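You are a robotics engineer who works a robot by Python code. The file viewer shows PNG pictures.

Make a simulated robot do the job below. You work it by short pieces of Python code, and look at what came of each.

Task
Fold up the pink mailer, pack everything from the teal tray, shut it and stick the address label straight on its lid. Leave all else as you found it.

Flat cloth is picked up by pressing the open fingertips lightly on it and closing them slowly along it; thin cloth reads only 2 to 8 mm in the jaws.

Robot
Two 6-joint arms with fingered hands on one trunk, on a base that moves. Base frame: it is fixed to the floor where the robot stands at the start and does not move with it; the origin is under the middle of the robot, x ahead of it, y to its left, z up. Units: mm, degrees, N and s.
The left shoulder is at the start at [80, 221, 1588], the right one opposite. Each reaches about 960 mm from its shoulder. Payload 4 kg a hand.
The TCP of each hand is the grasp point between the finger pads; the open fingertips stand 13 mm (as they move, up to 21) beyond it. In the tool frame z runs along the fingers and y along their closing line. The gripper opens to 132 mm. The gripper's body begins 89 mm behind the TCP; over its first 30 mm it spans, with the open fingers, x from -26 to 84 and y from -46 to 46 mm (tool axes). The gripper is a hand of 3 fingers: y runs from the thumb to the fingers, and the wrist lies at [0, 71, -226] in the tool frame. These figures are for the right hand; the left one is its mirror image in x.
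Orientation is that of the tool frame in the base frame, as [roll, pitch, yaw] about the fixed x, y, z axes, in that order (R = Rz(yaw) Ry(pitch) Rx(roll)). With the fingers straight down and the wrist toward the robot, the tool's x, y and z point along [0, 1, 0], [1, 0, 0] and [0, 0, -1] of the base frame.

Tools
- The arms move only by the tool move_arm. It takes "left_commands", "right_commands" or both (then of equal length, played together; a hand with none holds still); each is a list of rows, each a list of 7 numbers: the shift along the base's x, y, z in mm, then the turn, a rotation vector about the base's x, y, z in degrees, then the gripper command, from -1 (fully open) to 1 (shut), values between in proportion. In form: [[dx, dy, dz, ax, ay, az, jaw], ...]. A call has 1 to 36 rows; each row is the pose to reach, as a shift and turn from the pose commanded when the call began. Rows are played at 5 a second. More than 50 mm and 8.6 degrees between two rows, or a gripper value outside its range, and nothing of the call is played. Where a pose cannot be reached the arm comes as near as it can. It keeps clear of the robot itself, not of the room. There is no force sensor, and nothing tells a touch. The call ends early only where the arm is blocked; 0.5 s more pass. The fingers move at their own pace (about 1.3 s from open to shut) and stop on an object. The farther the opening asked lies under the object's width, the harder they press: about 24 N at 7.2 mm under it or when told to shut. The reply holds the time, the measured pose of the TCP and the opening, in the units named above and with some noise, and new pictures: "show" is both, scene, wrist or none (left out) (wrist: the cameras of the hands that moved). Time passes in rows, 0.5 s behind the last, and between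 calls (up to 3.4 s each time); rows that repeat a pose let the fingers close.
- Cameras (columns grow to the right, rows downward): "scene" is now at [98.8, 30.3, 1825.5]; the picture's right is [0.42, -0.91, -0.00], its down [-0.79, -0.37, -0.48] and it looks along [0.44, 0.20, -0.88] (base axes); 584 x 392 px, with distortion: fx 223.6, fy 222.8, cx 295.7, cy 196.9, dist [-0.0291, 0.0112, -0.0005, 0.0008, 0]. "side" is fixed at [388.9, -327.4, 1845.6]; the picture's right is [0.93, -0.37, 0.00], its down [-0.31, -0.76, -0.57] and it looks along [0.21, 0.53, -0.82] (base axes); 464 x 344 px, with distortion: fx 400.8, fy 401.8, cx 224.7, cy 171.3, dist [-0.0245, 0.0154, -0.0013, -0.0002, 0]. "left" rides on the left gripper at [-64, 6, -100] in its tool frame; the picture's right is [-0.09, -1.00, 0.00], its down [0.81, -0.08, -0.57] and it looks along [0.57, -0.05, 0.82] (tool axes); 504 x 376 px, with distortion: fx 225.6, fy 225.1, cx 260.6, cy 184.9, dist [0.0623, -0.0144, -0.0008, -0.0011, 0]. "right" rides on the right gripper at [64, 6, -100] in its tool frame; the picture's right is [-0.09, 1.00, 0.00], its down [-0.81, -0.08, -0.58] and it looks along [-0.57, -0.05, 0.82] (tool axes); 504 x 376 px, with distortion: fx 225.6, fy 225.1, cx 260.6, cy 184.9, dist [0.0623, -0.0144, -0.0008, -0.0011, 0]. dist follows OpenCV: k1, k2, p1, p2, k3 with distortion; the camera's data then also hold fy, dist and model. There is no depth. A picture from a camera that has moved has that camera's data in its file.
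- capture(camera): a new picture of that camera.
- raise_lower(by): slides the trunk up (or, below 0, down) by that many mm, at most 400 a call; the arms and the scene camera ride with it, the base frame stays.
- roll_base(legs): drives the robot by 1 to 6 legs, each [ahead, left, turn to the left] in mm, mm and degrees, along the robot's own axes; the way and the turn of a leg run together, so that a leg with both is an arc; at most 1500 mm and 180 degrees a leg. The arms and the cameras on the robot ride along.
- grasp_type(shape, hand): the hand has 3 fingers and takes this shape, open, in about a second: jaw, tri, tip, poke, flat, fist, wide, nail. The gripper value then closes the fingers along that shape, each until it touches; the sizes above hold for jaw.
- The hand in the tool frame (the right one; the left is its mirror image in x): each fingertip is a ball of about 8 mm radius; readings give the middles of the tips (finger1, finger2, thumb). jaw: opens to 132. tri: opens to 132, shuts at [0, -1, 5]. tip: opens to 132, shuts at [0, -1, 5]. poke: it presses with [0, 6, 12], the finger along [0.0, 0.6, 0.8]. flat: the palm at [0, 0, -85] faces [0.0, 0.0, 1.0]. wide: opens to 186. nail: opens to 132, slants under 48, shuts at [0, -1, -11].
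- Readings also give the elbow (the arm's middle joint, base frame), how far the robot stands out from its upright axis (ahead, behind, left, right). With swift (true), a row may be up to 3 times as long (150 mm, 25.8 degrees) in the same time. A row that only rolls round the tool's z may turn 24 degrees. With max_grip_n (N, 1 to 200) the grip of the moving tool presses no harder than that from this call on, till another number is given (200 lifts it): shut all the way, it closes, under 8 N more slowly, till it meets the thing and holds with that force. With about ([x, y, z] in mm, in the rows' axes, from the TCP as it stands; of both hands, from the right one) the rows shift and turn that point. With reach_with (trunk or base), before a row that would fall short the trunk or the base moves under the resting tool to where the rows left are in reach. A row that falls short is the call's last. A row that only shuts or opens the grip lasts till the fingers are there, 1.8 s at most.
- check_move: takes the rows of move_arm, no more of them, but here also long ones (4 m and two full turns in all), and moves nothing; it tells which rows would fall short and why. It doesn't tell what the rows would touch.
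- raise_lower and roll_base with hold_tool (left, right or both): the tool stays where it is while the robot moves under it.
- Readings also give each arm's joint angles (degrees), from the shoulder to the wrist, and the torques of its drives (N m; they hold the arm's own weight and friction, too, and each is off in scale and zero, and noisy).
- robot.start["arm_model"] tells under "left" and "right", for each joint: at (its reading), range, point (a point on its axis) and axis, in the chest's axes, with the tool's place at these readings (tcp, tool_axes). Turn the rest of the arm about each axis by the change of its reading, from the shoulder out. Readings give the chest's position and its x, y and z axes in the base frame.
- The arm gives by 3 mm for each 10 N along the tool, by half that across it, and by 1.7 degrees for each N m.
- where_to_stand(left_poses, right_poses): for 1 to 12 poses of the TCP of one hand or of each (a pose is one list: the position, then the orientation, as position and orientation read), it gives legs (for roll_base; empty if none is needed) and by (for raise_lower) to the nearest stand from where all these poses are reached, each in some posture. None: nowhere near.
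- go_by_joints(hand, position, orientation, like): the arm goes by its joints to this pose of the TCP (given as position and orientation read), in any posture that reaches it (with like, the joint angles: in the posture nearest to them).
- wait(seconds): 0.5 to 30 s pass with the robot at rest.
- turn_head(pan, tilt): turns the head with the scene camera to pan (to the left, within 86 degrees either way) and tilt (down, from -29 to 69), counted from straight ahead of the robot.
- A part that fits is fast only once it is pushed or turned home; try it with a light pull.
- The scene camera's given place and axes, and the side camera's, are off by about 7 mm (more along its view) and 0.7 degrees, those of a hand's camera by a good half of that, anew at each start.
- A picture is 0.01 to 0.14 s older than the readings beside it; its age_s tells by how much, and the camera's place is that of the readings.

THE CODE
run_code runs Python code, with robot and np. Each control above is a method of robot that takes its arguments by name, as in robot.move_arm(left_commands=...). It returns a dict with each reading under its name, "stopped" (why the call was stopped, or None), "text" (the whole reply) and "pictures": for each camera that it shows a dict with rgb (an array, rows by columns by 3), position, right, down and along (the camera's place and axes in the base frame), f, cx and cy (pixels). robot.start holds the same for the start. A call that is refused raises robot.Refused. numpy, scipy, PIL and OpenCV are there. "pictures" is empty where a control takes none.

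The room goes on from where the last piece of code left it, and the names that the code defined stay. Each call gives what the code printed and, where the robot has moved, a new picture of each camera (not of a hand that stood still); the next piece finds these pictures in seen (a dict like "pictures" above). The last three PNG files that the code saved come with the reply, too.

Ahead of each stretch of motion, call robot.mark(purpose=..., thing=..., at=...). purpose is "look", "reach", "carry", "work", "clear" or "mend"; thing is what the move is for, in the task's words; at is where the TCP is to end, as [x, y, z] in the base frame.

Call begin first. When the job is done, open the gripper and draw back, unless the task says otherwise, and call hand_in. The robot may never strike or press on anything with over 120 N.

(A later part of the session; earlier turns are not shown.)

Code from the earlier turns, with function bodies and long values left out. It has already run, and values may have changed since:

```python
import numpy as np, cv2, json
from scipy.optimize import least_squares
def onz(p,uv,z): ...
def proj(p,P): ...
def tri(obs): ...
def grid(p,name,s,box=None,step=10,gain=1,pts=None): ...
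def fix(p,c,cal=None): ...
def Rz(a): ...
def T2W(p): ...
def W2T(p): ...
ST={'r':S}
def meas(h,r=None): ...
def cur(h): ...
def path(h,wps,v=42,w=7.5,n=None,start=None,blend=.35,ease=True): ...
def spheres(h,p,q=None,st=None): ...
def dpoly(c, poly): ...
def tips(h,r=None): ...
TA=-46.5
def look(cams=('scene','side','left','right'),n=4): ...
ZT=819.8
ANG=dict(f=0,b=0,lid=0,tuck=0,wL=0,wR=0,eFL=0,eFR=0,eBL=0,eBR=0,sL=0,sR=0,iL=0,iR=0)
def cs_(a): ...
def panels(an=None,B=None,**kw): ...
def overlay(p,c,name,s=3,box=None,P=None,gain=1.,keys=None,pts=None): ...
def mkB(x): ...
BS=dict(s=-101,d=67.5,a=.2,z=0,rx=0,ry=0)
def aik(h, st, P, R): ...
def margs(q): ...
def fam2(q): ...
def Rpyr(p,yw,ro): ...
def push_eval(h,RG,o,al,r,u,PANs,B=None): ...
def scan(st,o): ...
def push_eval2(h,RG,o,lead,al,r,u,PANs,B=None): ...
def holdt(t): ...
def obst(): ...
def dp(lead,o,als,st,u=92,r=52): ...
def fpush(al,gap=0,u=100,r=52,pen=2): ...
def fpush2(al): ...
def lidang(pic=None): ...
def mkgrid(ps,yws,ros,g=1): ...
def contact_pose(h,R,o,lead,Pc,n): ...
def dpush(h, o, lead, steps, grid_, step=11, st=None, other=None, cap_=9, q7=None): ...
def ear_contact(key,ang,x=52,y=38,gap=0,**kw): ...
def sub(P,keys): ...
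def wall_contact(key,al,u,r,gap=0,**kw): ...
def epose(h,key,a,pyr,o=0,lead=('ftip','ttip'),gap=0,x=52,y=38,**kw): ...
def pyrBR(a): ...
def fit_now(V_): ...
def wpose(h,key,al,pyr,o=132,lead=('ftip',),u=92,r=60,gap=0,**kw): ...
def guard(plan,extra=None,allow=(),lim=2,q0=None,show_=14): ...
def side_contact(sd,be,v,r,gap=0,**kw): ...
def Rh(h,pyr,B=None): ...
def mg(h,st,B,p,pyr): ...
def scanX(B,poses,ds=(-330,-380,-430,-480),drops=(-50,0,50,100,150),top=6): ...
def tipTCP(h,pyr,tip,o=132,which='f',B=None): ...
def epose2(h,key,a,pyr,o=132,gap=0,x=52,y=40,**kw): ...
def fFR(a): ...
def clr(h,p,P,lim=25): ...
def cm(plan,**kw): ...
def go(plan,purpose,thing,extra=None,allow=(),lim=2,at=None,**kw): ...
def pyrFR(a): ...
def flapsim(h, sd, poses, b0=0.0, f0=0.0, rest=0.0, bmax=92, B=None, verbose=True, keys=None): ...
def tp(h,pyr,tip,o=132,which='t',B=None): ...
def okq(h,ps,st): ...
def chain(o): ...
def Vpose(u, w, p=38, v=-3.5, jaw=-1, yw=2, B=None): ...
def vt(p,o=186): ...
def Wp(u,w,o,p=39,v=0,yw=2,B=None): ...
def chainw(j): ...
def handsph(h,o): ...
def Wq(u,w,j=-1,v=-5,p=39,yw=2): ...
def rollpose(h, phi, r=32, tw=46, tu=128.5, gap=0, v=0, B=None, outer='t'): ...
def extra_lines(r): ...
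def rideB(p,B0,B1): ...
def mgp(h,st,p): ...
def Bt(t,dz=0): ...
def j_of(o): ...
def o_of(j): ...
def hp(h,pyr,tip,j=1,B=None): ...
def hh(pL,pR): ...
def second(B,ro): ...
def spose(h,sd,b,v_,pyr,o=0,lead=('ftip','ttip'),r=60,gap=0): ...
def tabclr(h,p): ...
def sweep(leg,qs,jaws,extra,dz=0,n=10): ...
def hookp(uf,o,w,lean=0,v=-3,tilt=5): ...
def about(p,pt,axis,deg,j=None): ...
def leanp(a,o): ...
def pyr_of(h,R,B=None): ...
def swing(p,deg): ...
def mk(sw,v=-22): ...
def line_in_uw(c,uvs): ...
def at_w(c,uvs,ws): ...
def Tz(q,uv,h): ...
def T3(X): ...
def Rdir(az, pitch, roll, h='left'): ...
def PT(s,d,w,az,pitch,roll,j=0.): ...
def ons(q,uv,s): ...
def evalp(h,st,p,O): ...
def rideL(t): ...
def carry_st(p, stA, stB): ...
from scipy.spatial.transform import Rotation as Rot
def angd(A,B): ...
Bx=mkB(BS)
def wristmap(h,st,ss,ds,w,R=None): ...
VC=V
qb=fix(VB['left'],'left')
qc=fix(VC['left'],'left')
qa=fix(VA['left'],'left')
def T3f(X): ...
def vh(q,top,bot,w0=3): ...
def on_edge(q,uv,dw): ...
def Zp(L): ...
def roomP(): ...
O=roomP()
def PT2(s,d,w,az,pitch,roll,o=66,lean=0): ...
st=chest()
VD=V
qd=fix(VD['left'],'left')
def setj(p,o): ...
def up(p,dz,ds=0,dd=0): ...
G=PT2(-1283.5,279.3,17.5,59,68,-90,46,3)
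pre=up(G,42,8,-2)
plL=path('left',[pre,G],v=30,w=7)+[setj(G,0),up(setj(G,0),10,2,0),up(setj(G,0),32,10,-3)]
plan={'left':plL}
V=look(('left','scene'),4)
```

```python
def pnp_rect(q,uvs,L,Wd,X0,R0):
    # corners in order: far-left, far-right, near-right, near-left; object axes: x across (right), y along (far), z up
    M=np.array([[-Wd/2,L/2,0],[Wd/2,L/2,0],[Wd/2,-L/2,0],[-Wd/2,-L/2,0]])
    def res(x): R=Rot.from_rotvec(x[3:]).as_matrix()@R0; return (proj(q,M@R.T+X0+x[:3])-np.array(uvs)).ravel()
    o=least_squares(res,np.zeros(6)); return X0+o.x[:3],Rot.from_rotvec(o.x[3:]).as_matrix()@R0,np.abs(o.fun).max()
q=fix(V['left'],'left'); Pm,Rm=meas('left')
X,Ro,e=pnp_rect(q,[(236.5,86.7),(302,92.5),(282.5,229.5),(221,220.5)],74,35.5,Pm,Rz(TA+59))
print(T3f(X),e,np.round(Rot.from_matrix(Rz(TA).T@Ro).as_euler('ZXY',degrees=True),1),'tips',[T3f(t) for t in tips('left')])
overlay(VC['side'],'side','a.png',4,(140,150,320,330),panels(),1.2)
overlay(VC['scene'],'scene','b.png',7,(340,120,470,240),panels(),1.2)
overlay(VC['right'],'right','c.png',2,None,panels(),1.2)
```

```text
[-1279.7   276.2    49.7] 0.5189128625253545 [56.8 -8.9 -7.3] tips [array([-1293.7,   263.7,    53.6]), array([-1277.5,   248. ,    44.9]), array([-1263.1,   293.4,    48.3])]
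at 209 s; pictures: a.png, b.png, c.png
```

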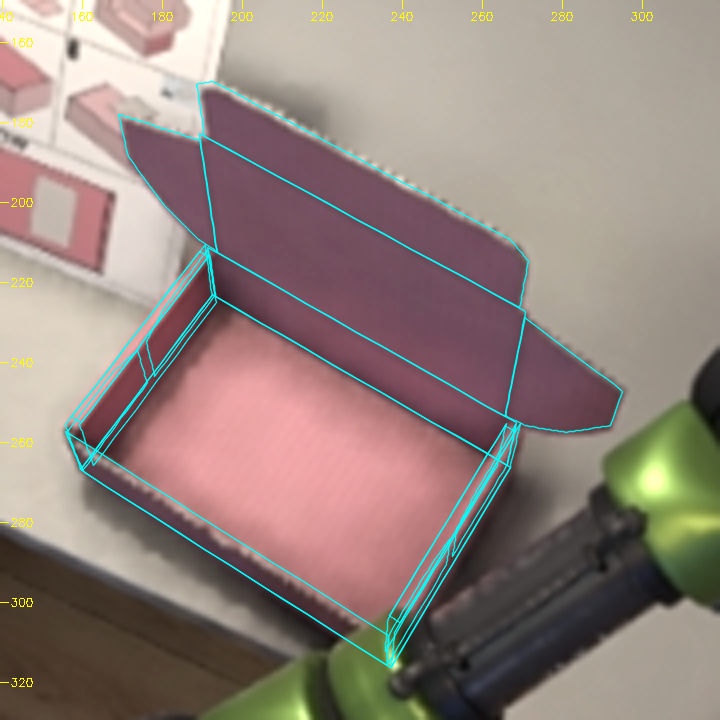

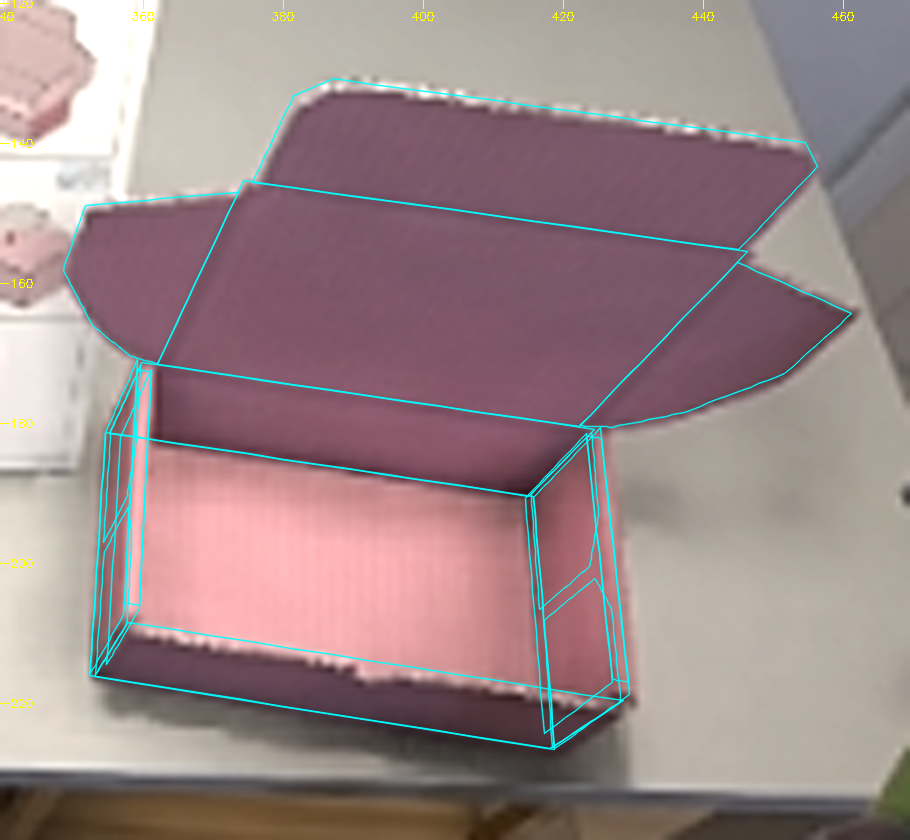

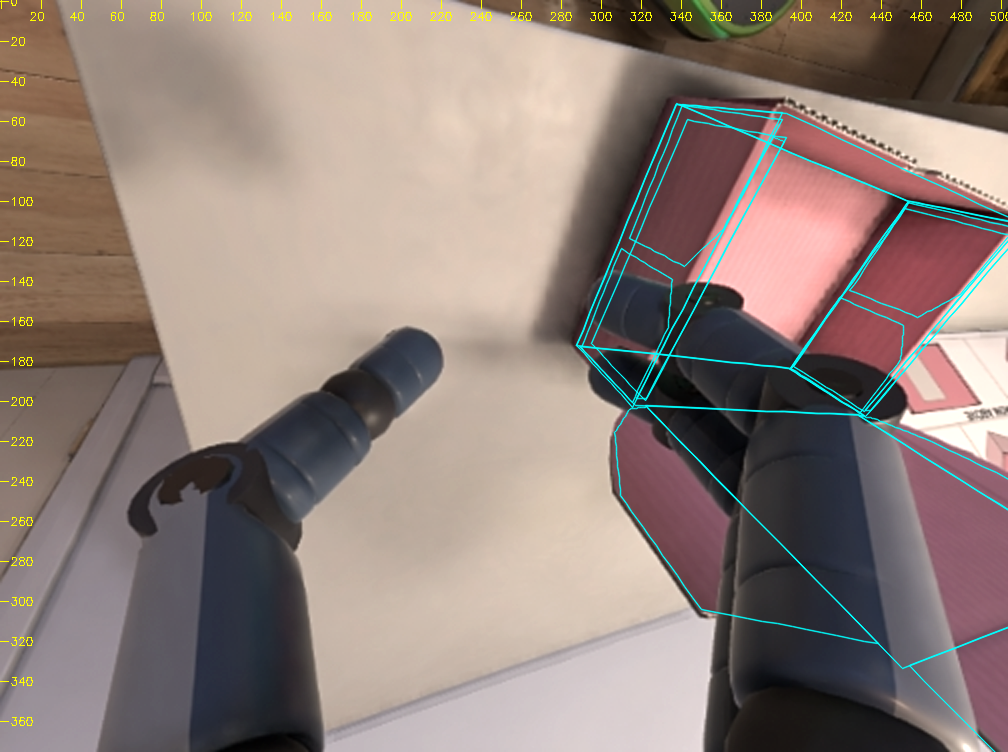

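```python
ANG['f']=86
def PB(u,v,w,pitch,o,daz=0,roll=-90,lean=0):
    x=W2T(Bx.p([u,v,w])); return PT2(x[0],x[1],w,BS['a']+daz,pitch,roll,o,lean)
BOXP=lambda: sub(panels(),['f','b','lid','tuck','wL','wR','iL','iR','tL','tR'])
def boxclr(h,p,lim=30): 
    return clr(h,p,BOXP(),lim)
for v,pi in [(26,60),(26,63),(-25,72),(40,60),(40,57),(-26,75)]: p=PB(46,v,19,pi,47); print(v,pi,mgp('left',st,p),boxclr('left',p))
def transit(jaw):
    return [ (lambda p:(p[0],p[1],jaw))(PT2(*a,-90)) for a in [(-1170,225,105,55,52),(-1000,170,160,35,45),(-800,150,175,12,45),(-590,105,165,-5,52)]]
T=transit(1); print([evalp('left',st,p,dict(O,**obst())) for p in T])
def itemclr(pl,pts_tool,P):
    out={}
    for i,p in enumerate(pl):
        X=pts_tool@p[1].T+p[0]
        for k,poly in P.items():
            d=dpoly(X,np.array(poly)).min()
            if d<out.get(k,(30,))[0]: out[k]=(round(d),i)
    return out
def boxpts(X,Ro,L,Wd,H,p):
    M=np.array([[a*Wd/2,b*L/2,-c*H] for a in(-1,0,1) for b in(-1,-.5,0,.5,1) for c in(0,1)]); return (M@Ro.T+X-p[0])@p[1]
ptsG=boxpts(X,Ro,74,35.5,16,(Pm,Rm))
dn=PB(46,26,19.5,61,0,0,-90,-3); ab=PB(30,2,115,60,0,0,-90,-3)
plL=path('left',T+[ab,PB(46,24,70,61,0,0,-90,-3)],v=47,w=8)
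plan={'left':plL}; ALL=dict(O,**BOXP())
print(len(plL),guard(plan,ALL)); print(itemclr(plL,ptsG,dict(ALL,**obst())))
Xd=ptsG@dn[1].T+dn[0]; print(np.round(Bx.inv(Xd).min(0)),np.round(Bx.inv(Xd).max(0)))
```

```text
26 60 (39, [-41, 25, 75, 4, -52, 132]) {'lid': 25, 'iR': 7, 'tR': 10}
26 63 (40, [-40, 27, 74, 7, -54, 132]) {'lid': 18, 'iR': 7, 'tR': 9}
-25 72 (35, [-41, 25, 79, 11, -62, 137]) {'f': 14, 'iR': 7, 'tR': 8}
40 60 (41, [-39, 27, 73, 6, -51, 131]) {'b': 17, 'lid': 11, 'iR': 7, 'tR': 10}
40 57 (41, [-40, 26, 73, 3, -49, 131]) {'b': 17, 'lid': 18, 'iR': 7, 'tR': 11}
-26 75 (34, [-40, 26, 77, 14, -63, 137]) {'f': 16, 'iR': 7, 'tR': 8}
[(30, 89, 'table/ftip'), (-99, 0, ''), (-1, 96, 'card/ftip'), (9, 126, 'card/ftip')]
left 24 rows, margin [ 45.  46.   0. 134.  35.  37.] end [-40.  25.  83.   7. -58. 133.] | 
   hand-hand 91@21
   NOT OK [('left', 'ik', 9, 6), ('left', 'ik', 10, 12), ('left', 'ik', 11, 10)]
24 False
{'lid': (10, 23), 'b': (9, 23)}
[24. -7.  2.] [66. 69. 27.]
at 209 s; pictures: none, as the robot has not moved
```

```python
CARD=np.array(obst()['card']); OT={'card':CARD,'table':obst()['table'],'beakers':O['beakers']}
def scan(s,ds,ws,azs,pis):
    keys=[(s,d,w,az,pi) for d in ds for w in ws for az in azs for pi in pis]; Ps=[PT2(*k,-90,70) for k in keys]
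    q,ok=aik('left',st,np.array([p[0] for p in Ps]),np.array([p[1] for p in Ps])); m=margs(q); out=[]
    for k,p,o,mm,qq in zip(keys,Ps,ok,m,q):
        if o and mm>=7:
            c,r_,nm=spheres('left',p,qq,st); cl=min((dpoly(c,np.array(P))-r_).min() for P in OT.values())
            az=k[3]; tip=T2W([k[0]-cs_(az)[1]*65,k[1]+cs_(az)[0]*65,ZT+k[2]-25]); ci=dpoly(tip[None],CARD)[0]-20
            out.append((round(min(mm*4,cl,ci)),k,int(mm),int(cl),int(ci),qq.round().astype(int).tolist()))
    out.sort(reverse=True); return out
for s in (-1080,-1000,-900,-800,-700,-600):
    o=scan(s,range(80,260,20),range(80,300,30),range(-30,71,20),(45,55,65)); print(s); [print('  ',x) for x in o[:3]]
```

```text
-1080
   (97, (-1080, 240, 170, 70, 65), 24, 103, 201, [42, 13, 123, 10, -90, 135])
   (97, (-1080, 240, 110, 50, 65), 28, 96, 196, [48, 7, 118, 27, -87, 113])
   (97, (-1080, 220, 110, 50, 65), 25, 96, 192, [49, 5, 121, 28, -88, 112])
-1000
   (58, (-1000, 160, 110, 10, 45), 14, 61, 71, [59, -14, 132, 56, -95, 63])
   (57, (-1000, 140, 80, 30, 65), 14, 56, 92, [50, -11, 133, 40, -94, 95])
   (56, (-1000, 240, 260, 70, 55), 14, 56, 126, [25, 18, 133, -9, -99, 138])
-900
   (48, (-900, 220, 290, 70, 45), 12, 58, 61, [3, 17, 135, -32, -99, 140])
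   (46, (-900, 200, 230, 70, 45), 11, 46, 51, [2, 6, 135, -33, -91, 147])
   (45, (-900, 140, 140, 70, 45), 11, 53, 57, [-3, -12, 136, -37, -79, 159])
-800
   (58, (-800, 180, 260, 70, 45), 14, 78, 70, [-15, 14, 132, -46, -100, 152])
   (57, (-800, 160, 230, 70, 45), 14, 81, 72, [-17, 8, 133, -47, -98, 156])
   (55, (-800, 180, 230, 70, 45), 16, 63, 55, [-15, 10, 130, -45, -97, 156])
-700
   (58, (-700, 180, 290, 50, 45), 14, 100, 68, [-25, 19, 132, -39, -101, 144])
   (58, (-700, 140, 200, 50, 45), 15, 90, 58, [-30, 4, 131, -41, -91, 156])
   (56, (-700, 160, 260, 50, 45), 14, 102, 70, [-27, 13, 133, -40, -98, 148])
-600
   (67, (-600, 160, 290, 30, 45), 16, 127, 72, [-34, 20, 130, -30, -97, 140])
   (66, (-600, 100, 170, 30, 55), 16, 120, 65, [-37, 4, 130, -25, -88, 155])
   (66, (-600, 100, 170, 30, 45), 16, 120, 65, [-42, 2, 128, -36, -83, 155])
at 209 s; pictures: none, as the robot has not moved
```

```python
TW=[(-1165,240,110,62,56),(-1020,212,190,66,47),(-860,178,218,63,45),(-700,135,198,45,47),(-530,98,165,17,53)]
def transit(jaw): return [ (lambda p:(p[0],p[1],jaw))(PT2(*a,-90)) for a in TW]
ab=PB(28,0,112,60,0,0,-90,-3); lo=PB(46,22,66,61,0,0,-90,-3)
plL=path('left',transit(1)+[ab,lo],v=48,w=8)
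plan={'left':plL}
print(len(plL),guard(plan,ALL,show_=45)); print(itemclr(plL,ptsG,dict(ALL,**obst()))); print(cm(plan))
```

```text
left 24 rows, margin [ 46.  65.   8. 128.  24.  19.] end [-40.  25.  83.   6. -58. 133.] | b/flink 37@23, b/ftip 35@23, iR/tlink 28@23, lid/cam 27@23, lid/flink 37@23, lid/ftip 35@23, red3a/wrist 35@0, red3b/wrist 35@0, redfront3/wrist 38@0, tR/tlink 28@23, table/ftip 43@0, tuck/cam 34@23
   hand-hand 90@21
24 True
{'b': (11, 23), 'lid': (13, 23)}
every row is in reach
left fingertips at the last pose, as now bent (base frame): [[558.0, 55.0, 890.0], [539.0, 47.0, 878.0], [573.0, 15.0, 888.0]]
at 209 s; pictures: scene, side
```

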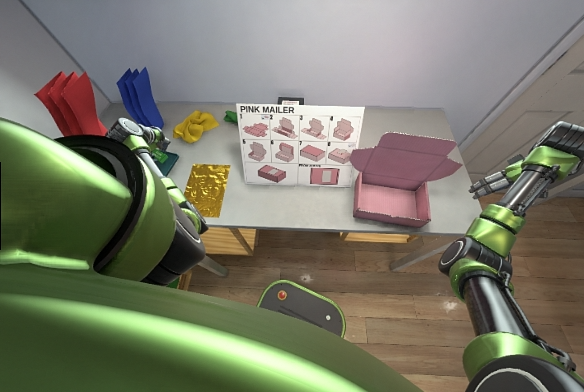

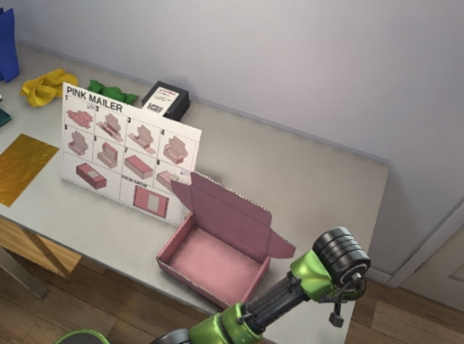

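```python
r=go(plan,'carry','green box into the pink mailer',ALL,show='none',at=dn[0])
print(ST['r']['left_fingertips'],np.round(Bx.inv(tips('left'))))
V=look(n=3)
overlay(V['left'],'left','a.png',2,None,panels(),1.1)
grid(V['side'],'b.png',4,(140,150,320,330),10,1.2)
```

```text
left 24 rows, margin [ 46.  65.   8. 128.  24.  19.] end [-40.  25.  83.   6. -58. 133.] | 
   hand-hand 90@21
left T [-317.9  120.   889.4] err [-1.4 -1.4 -0.8] rot 0.1 open 30.3 q [-40.  24.  85.   6. -58. 134.]
[[-12.2, 20.2, 5.1], [11.9, 24.4, 5.1], [0.4, -22.1, 2.8]] [[26. 31. 70.]
 [22. 10. 58.]
 [68. 19. 68.]]
at 215 s; pictures: scene, left, side, a.png, b.png
```

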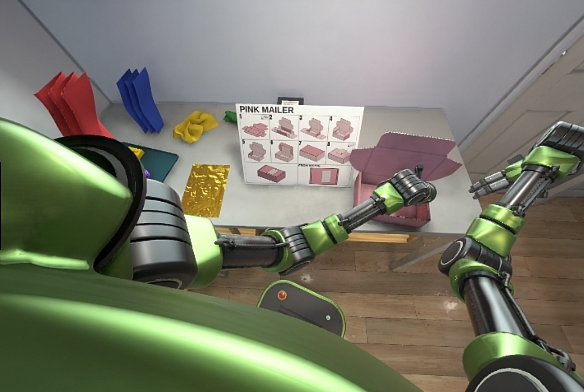

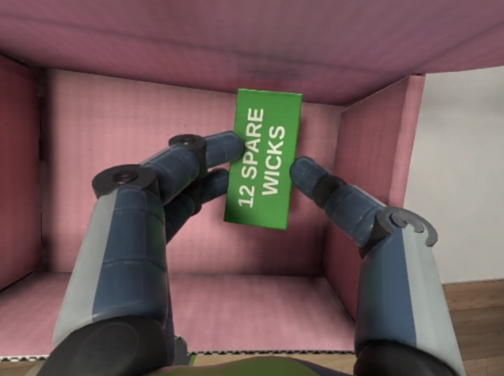

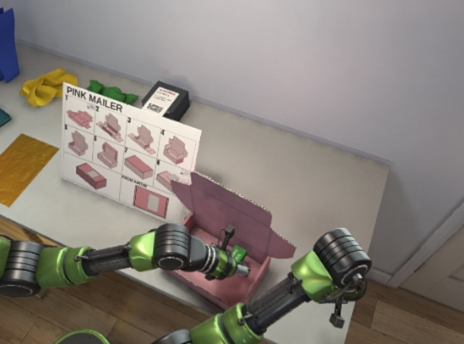

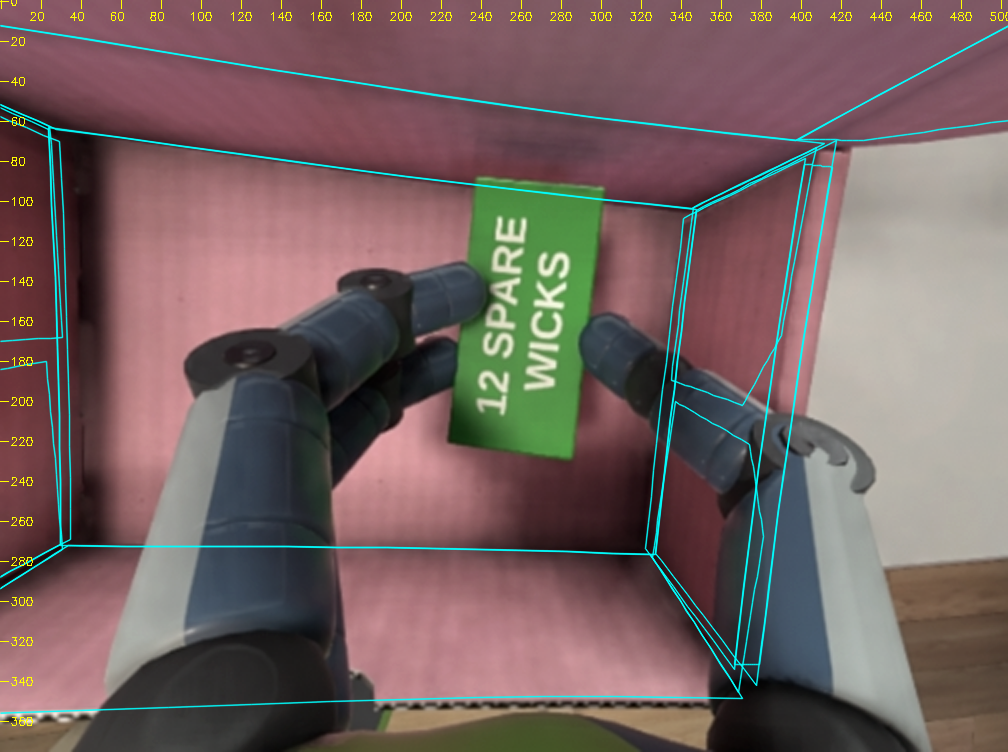

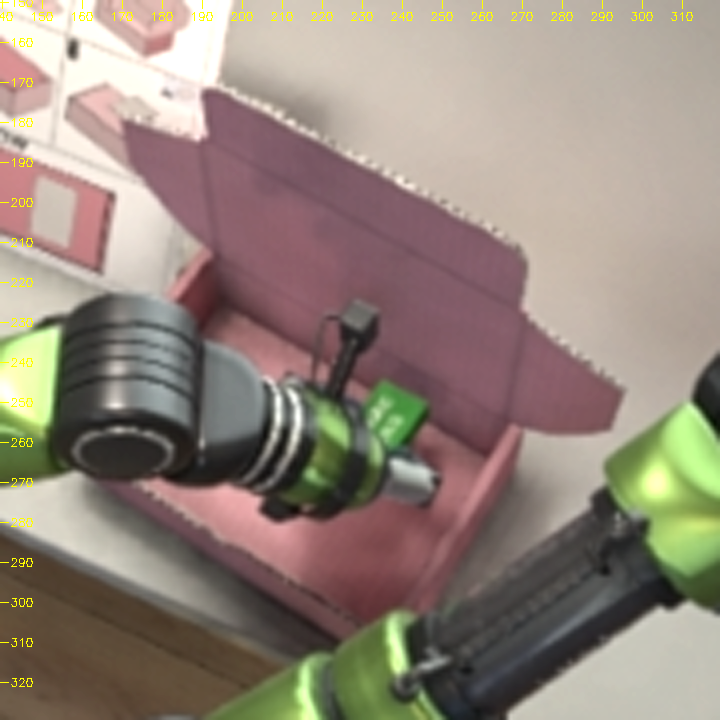

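```python
BS['s']+=2.5; BS['d']-=2; Bx=mkB(BS)
for pi in (52,56,60,64):
    print(pi,[(az,)+evalp('left',st,PT2(-1337,191.5,20,az,pi,-90,70),O) for az in (45,60,75,90,105)])
```

```text
52 [(45, 28, -4, 'red0b/flink'), (60, 32, 1, 'red0a/ftip'), (75, 37, 8, 'red2a/cam'), (90, 42, 11, 'red2a/cam'), (105, 25, 12, 'red2a/cam')]
56 [(45, 28, -5, 'red0b/flink'), (60, 32, -1, 'red2a/cam'), (75, 37, 0, 'red2a/cam'), (90, 41, 1, 'red2a/cam'), (105, 26, 3, 'red2a/cam')]
60 [(45, 28, -9, 'red2a/cam'), (60, 32, -8, 'red2a/cam'), (75, 36, -8, 'red2a/cam'), (90, 40, -6, 'red2a/cam'), (105, 28, -5, 'red2a/cam')]
64 [(45, 27, -14, 'red2a/cam'), (60, 32, -15, 'red2a/cam'), (75, 35, -16, 'red2a/cam'), (90, 39, -15, 'red2a/cam'), (105, 28, -14, 'red2a/cam')]
at 215 s; pictures: none, as the robot has not moved
```

```python
dn=PB(47,25,21,61,0,0,-90,-3)
plan={'left':path('left',[dn],v=24)+[setj(dn,48)]}
r=go(plan,'carry','green box into the pink mailer',ALL,allow=[('left','table','ftip'),('left','table','ttip')],show='none',at=dn[0])
V=look(('left',),2); grid(V['left'],'a.png',2,(0,0,504,376),20,1.1)
GP=PT2(-1337,191.5,21.5,88,53,-90,74); preP=up(GP,58,50,6)
ab=PB(30,-2,112,60,52,0,-90,-3); lo=PB(44,14,70,61,48,0,-90,-3)
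T=[setj(p,o) for p,o in zip(transit(0)[::-1],(56,60,64,68,72))]
T[-1]=PT2(-1170,212,120,76,50,-90,72)
plan={'left':path('left',[lo,ab]+T+[preP],v=48,w=8)}
print(len(plan['left']))
r=go(plan,'reach','purple tin on the teal tray',ALL,show='none',at=GP[0])
V=look(n=4); VE=V
grid(V['left'],'b.png',2,(0,0,504,376),20,1.3)
grid(V['side'],'c.png',4,(140,150,320,330),10,1.2)
```

```text
left 5 rows, margin [ 67.  90.  65. 157.  59.  39.] end [-40.  24.  77.   7. -51. 132.] | iR/tlink 7@4, tR/tlink 8@4, table/flink 9@4
   hand-hand 97@0
left T [-315.4  121.9  845.4] err [-1.6  0.3  0.2] rot 0.1 open 50.5 q [-40.  24.  78.   7. -51. 133.]
25
left 25 rows, margin [ 47.  65.   8. 129.  25.  19.] end [ 60.  11. 102.   4. -62. 126.] | iR/tlink 9@0, tR/tlink 9@0
   hand-hand 88@1
left T [-1285.7   196.4   900.1] err [-1.8  0.5 -3.2] rot 0.2 open 72.0 q [ 61.  11. 103.   5. -62. 125.]
at 224 s; pictures: scene, left, side, a.png, b.png, c.png
```

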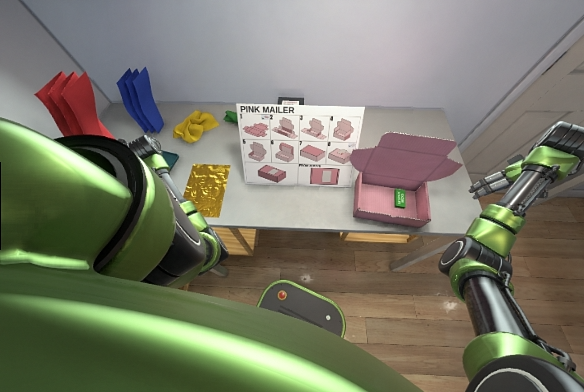

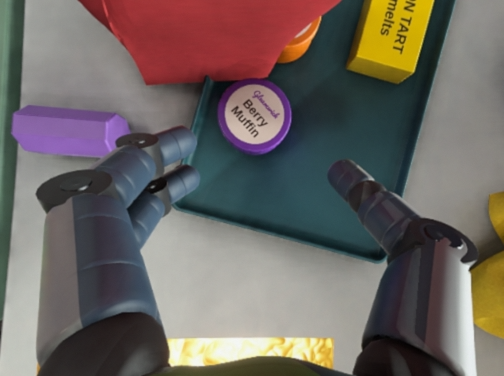

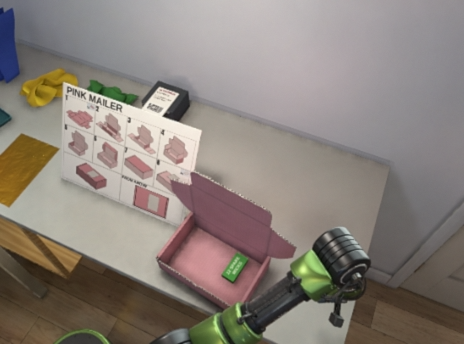

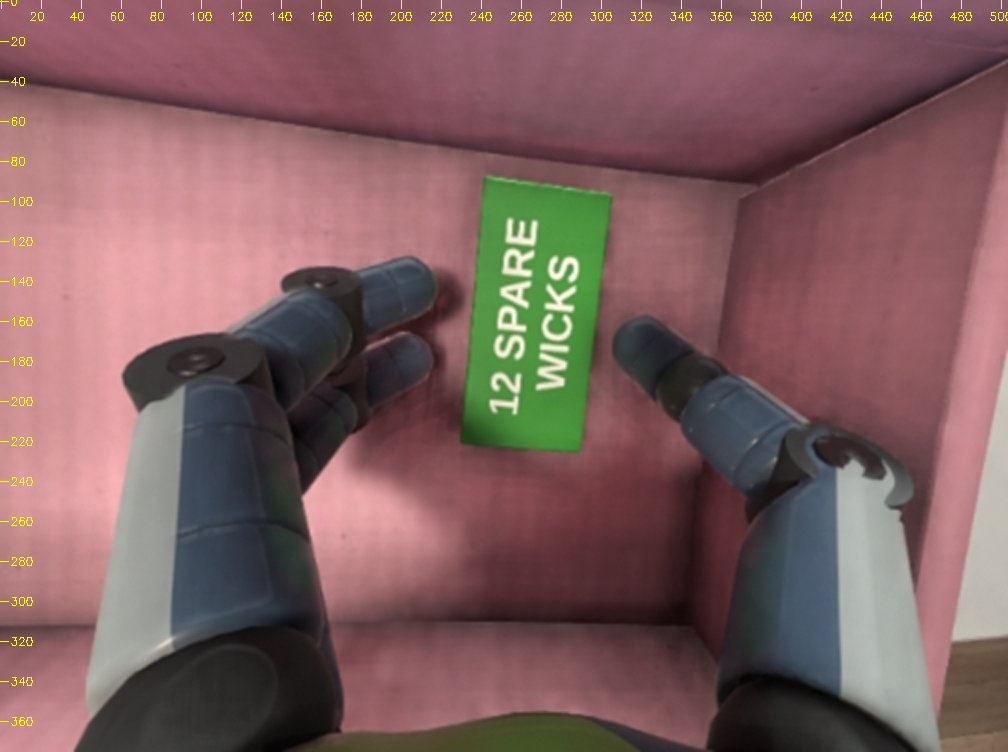

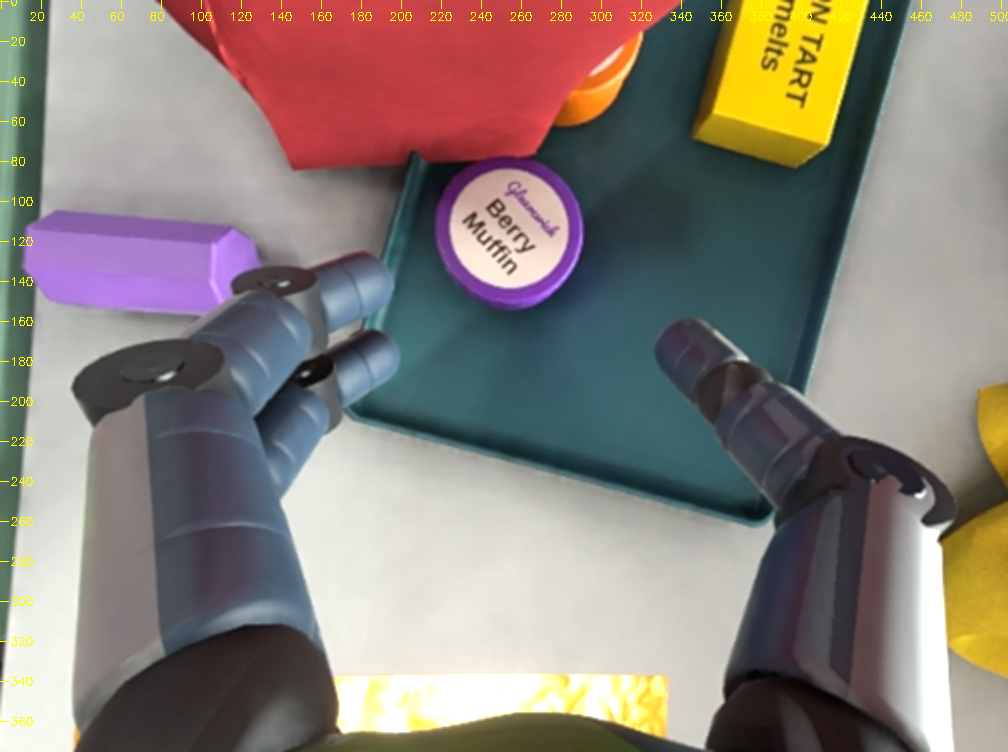

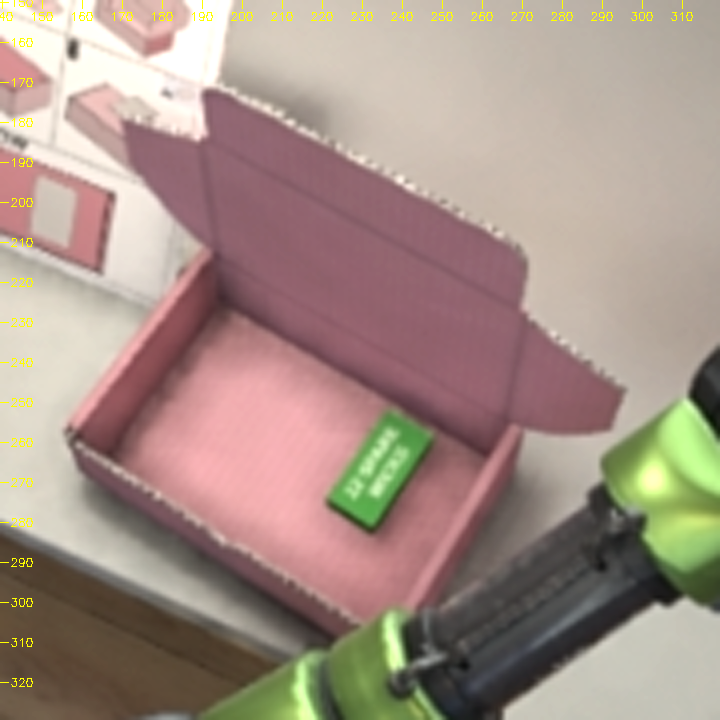

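```python
qe=fix(VE['left'],'left'); print(T3f(qe['position']))
X,e=tri([(qc,(204.3,90.3)),(qd,(125,107)),(qe,(254,113.5))]); print(T3f(X),np.round(e,1))
print([T3f(onz(qe,[uv],ZT+29)[0])[:2] for uv in [(254,113.5),(217.5,113),(291,113),(254,77.5),(254,150)]])
print('rim top',[T3f(onz(qe,[uv],ZT+11)[0])[:2] for uv in [(206,77),(193,130),(176,198)]],'inner foot',[T3f(onz(qe,[uv],ZT+3)[0])[:2] for uv in [(213,82),(201,130),(187,190)]])
print('red',T3f(onz(qe,[(268,76)],ZT+3)[0]),T3f(onz(qe,[(146.5,84.5)],ZT)[0]))
grid(VE['left'],'a.png',5,(150,40,330,220),10,1.5)
```

```text
[-1276.2   189.2   205.1]
[-1337.8   191.6    28.4] [1.  0.3 0.9]
[array([-1337.5,   192.5]), array([-1336.1,   164.3]), array([-1339.5,   221.7]), array([-1365.5,   191.6]), array([-1308.8,   193.5])]
rim top [array([-1372. ,   151.3]), array([-1326.5,   142. ]), array([-1268.6,   130.5])] inner foot [array([-1372. ,   155.9]), array([-1329. ,   146.9]), array([-1275.6,   137. ])]
red [-1380.8   204.5     3. ] [-1366.6    98.7     0. ]
at 224 s; pictures: a.png
```

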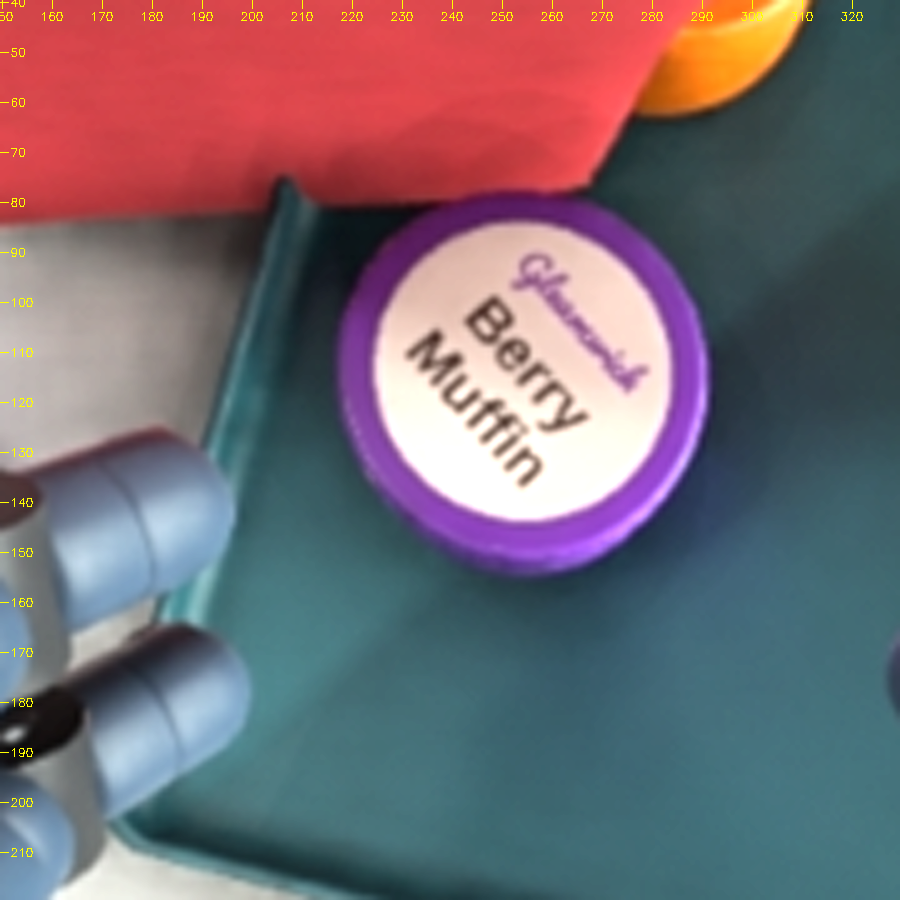

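```python
GP=PT2(-1336,193,23,103,55,-90,68); print(evalp('left',st,GP,O))
c=setj(GP,0)
plL=path('left',[up(GP,30,14,3),GP],v=26,w=6)+[c,up(c,10,3,1),up(c,30,16,5)]
plan={'left':plL}
r=go(plan,'reach','purple tin on the teal tray',O,allow=[('left','table','ftip'),('left','table','ttip')],show='none',max_grip_n=24,at=GP[0],lim=1)
print(ST['r']['left_fingertips'],[T3f(t) for t in tips('left')])
V=look(('left','scene'),4)
grid(V['left'],'a.png',2,(0,0,504,376),20,1.3)
```

```text
(29, 6, 'red2a/cam')
left 9 rows, margin [ 46.  78.  46. 155.  54.  29.] end [ 60.  17.  91.  -9. -58. 143.] | red1b/cam 12@5, red2a/cam 6@5, red2b/cam 11@7, table/flink 12@6
   hand-hand 379@0
left T [-1318.2   197.3   875.7] err [-1.7 -0.2 -1.2] rot 0.0 open 50.3 q [ 60.  16.  92.  -8. -58. 143.]
[[-12.4, 32.4, 4.8], [12.0, 34.4, 4.5], [0.3, -34.0, 3.1]] [array([-1323.5,   162.8,    59.1]), array([-1303.4,   165.4,    45.3]), array([-1327.4,   230.1,    53.2])]
at 227 s; pictures: scene, left, side, a.png
```

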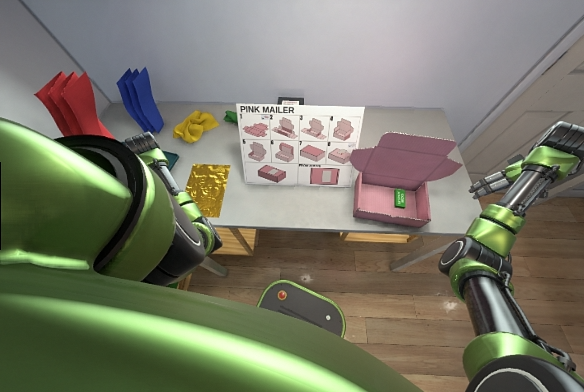

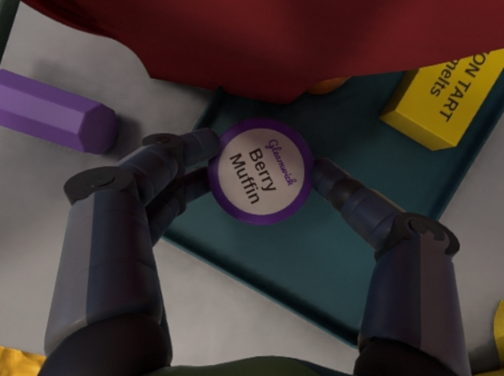

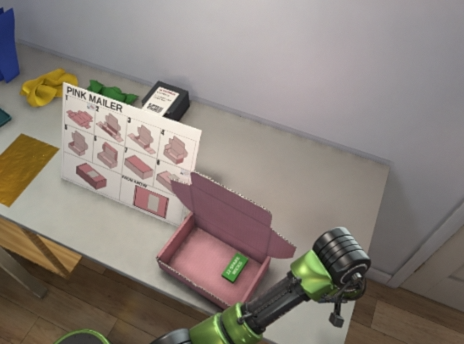

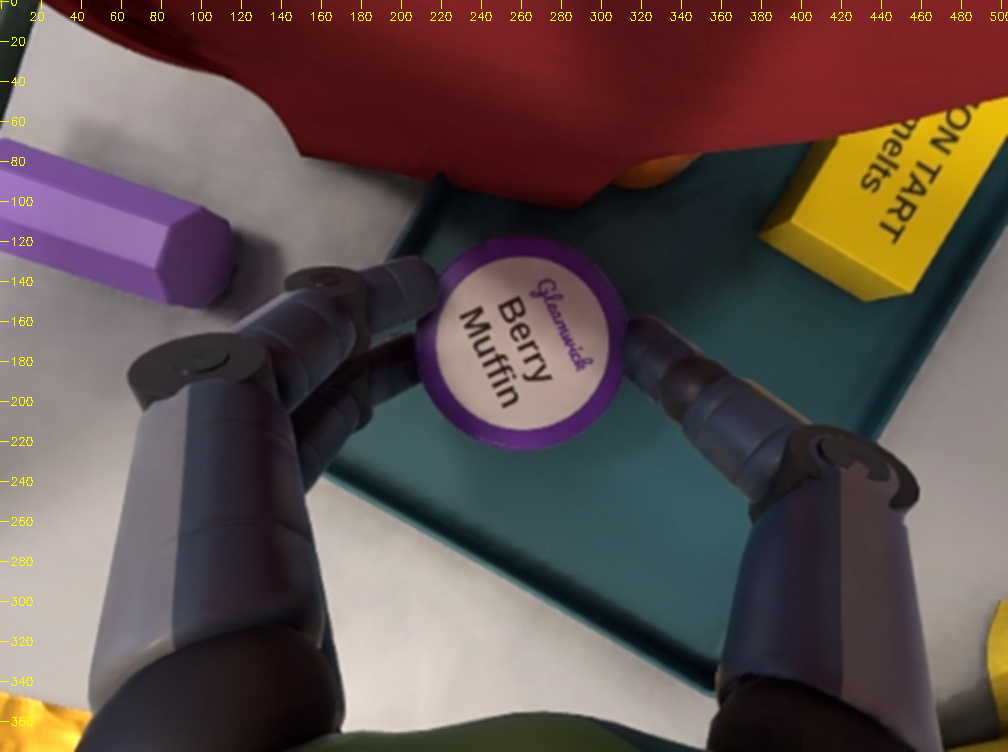

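```python
def cylpts(p,cw,h=27,rad=29,below=22):
    c=p[0]+p[1]@np.array([0,0,5.]); X=np.array([c+[rad*np.cos(t),rad*np.sin(t),z] for t in np.linspace(0,6.28,12) for z in(-below,-below+h)]); return (X-p[0])@p[1]
ptsT=cylpts(cur('left'),0)
T=transit(1); T[0]=PT2(-1215,215,105,84,52,-90,0); T[-1]=PT2(-545,92,168,15,52,-90,0)
ab=PB(-40,6,120,55,0); lo=PB(-44,32,68,55,0); dn=PB(-44,39,24,55,0)
pl1=path('left',T+[ab,lo],v=48,w=8)
plan={'left':pl1}; print(len(pl1),guard(plan,ALL,show_=30)); print(itemclr(pl1,ptsT,dict(ALL,**obst())),boxclr('left',setj(dn,68)))
r=go(plan,'carry','purple tin into the pink mailer',ALL,show='none',at=dn[0])
print(ST['r']['left_fingertips'],np.round(Bx.inv(tips('left'))))
V=look(('left','side'),3)
overlay(V['left'],'left','a.png',2,None,panels(),1.1)
```

```text
left 24 rows, margin [ 49.  65.   8. 129.  24.  19.] end [-36.  14.  98.   5. -61. 126.] | b/flink 30@23, b/ftip 28@23, iL/flink 27@23, lid/flink 30@23, lid/ftip 28@23, red2a/cam 29@0, red2b/cam 26@0, tL/flink 27@23
   hand-hand 130@21
24 True
{'b': (17, 23), 'lid': (17, 23)} {'b': 18, 'lid': 23, 'iL': 7, 'tL': 7}
left 24 rows, margin [ 49.  65.   8. 129.  24.  19.] end [-36.  14.  98.   5. -61. 126.] | 
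   hand-hand 130@21
left T [-404.9  140.2  890.5] err [-2.6  0.1 -1.4] rot 0.2 open 50.0 q [-36.  13.  99.   5. -61. 127.]
[[-12.4, 32.4, 4.8], [12.0, 34.4, 4.5], [0.3, -31.3, 3.1]] [[-78.  40.  74.]
 [-80.  20.  60.]
 [-14.  29.  68.]]
at 233 s; pictures: scene, left, side, a.png
```

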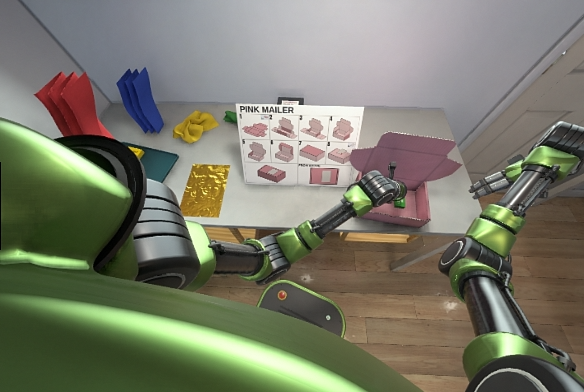

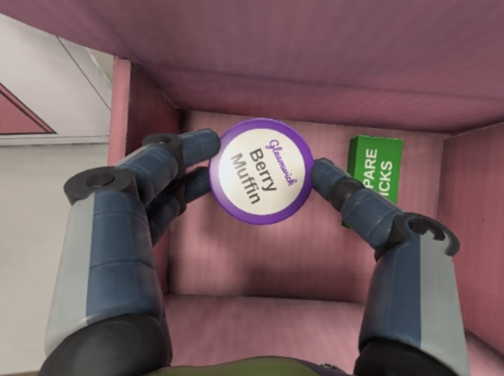

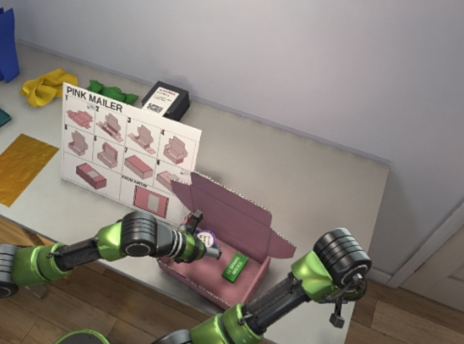

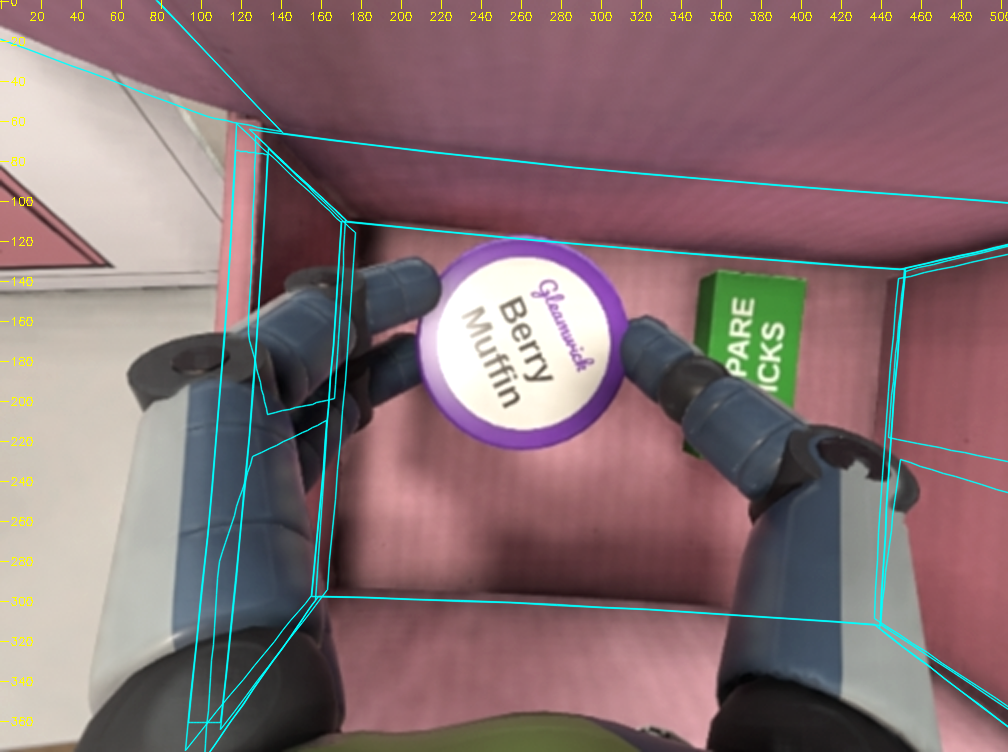

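```python
dn=PB(-42,41,25,55,0)
plan={'left':path('left',[dn],v=22)+[setj(dn,66)]}
r=go(plan,'carry','purple tin into the pink mailer',ALL,allow=[('left','table','ftip'),('left','table','ttip')],show='none',at=dn[0])
V=look(('left',),2); grid(V['left'],'a.png',2,(0,0,504,376),20,1.1)
preO=PT2(-1305,278,88,98,44,-90,70); print(evalp('left',st,preO,O))
ab=PB(-42,4,122,55,66); lo=PB(-42,28,72,55,66)
T=[setj(p,68) for p in transit(0)[::-1]]; T[0]=PT2(-545,92,168,15,52,-90,68); T[-1]=PT2(-1175,255,135,80,46,-90,70)
plan={'left':path('left',[lo,ab]+T+[preO],v=48,w=8)}
print(len(plan['left']))
r=go(plan,'reach','orange tin on the teal tray',ALL,show='none',at=T2W([-1420,214,ZT+25]))
V=look(n=5); VF=V
grid(V['left'],'b.png',2,(0,0,504,376),20,1.3)
grid(V['left'],'c.png',5,(130,0,330,170),10,1.6)
```

```text
left 5 rows, margin [ 72.  80.  50. 157.  55.  46.] end [-35.  14.  91.   7. -54. 124.] | iL/flink 14@4, tL/flink 14@4, table/flink 14@3
   hand-hand 143@0
left T [-400.4  148.1  848.1] err [-2.3 -1.3 -0.8] rot 0.2 open 65.6 q [-35.  13.  92.   6. -54. 125.]
(25, 54, 'red1a/ftip')
24
left 24 rows, margin [ 56.  65.   8. 129.  24.  19.] end [ 51.  23.  84. -21. -52. 146.] | iL/flink 14@0, tL/flink 14@0
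   hand-hand 131@2
left T [-1304.8   277.6   909.5] err [-3.   1.8 -1.8] rot 0.2 open 69.0 q [ 52.  22.  85. -21. -52. 145.]
at 241 s; pictures: scene, left, side, a.png, b.png, c.png
```

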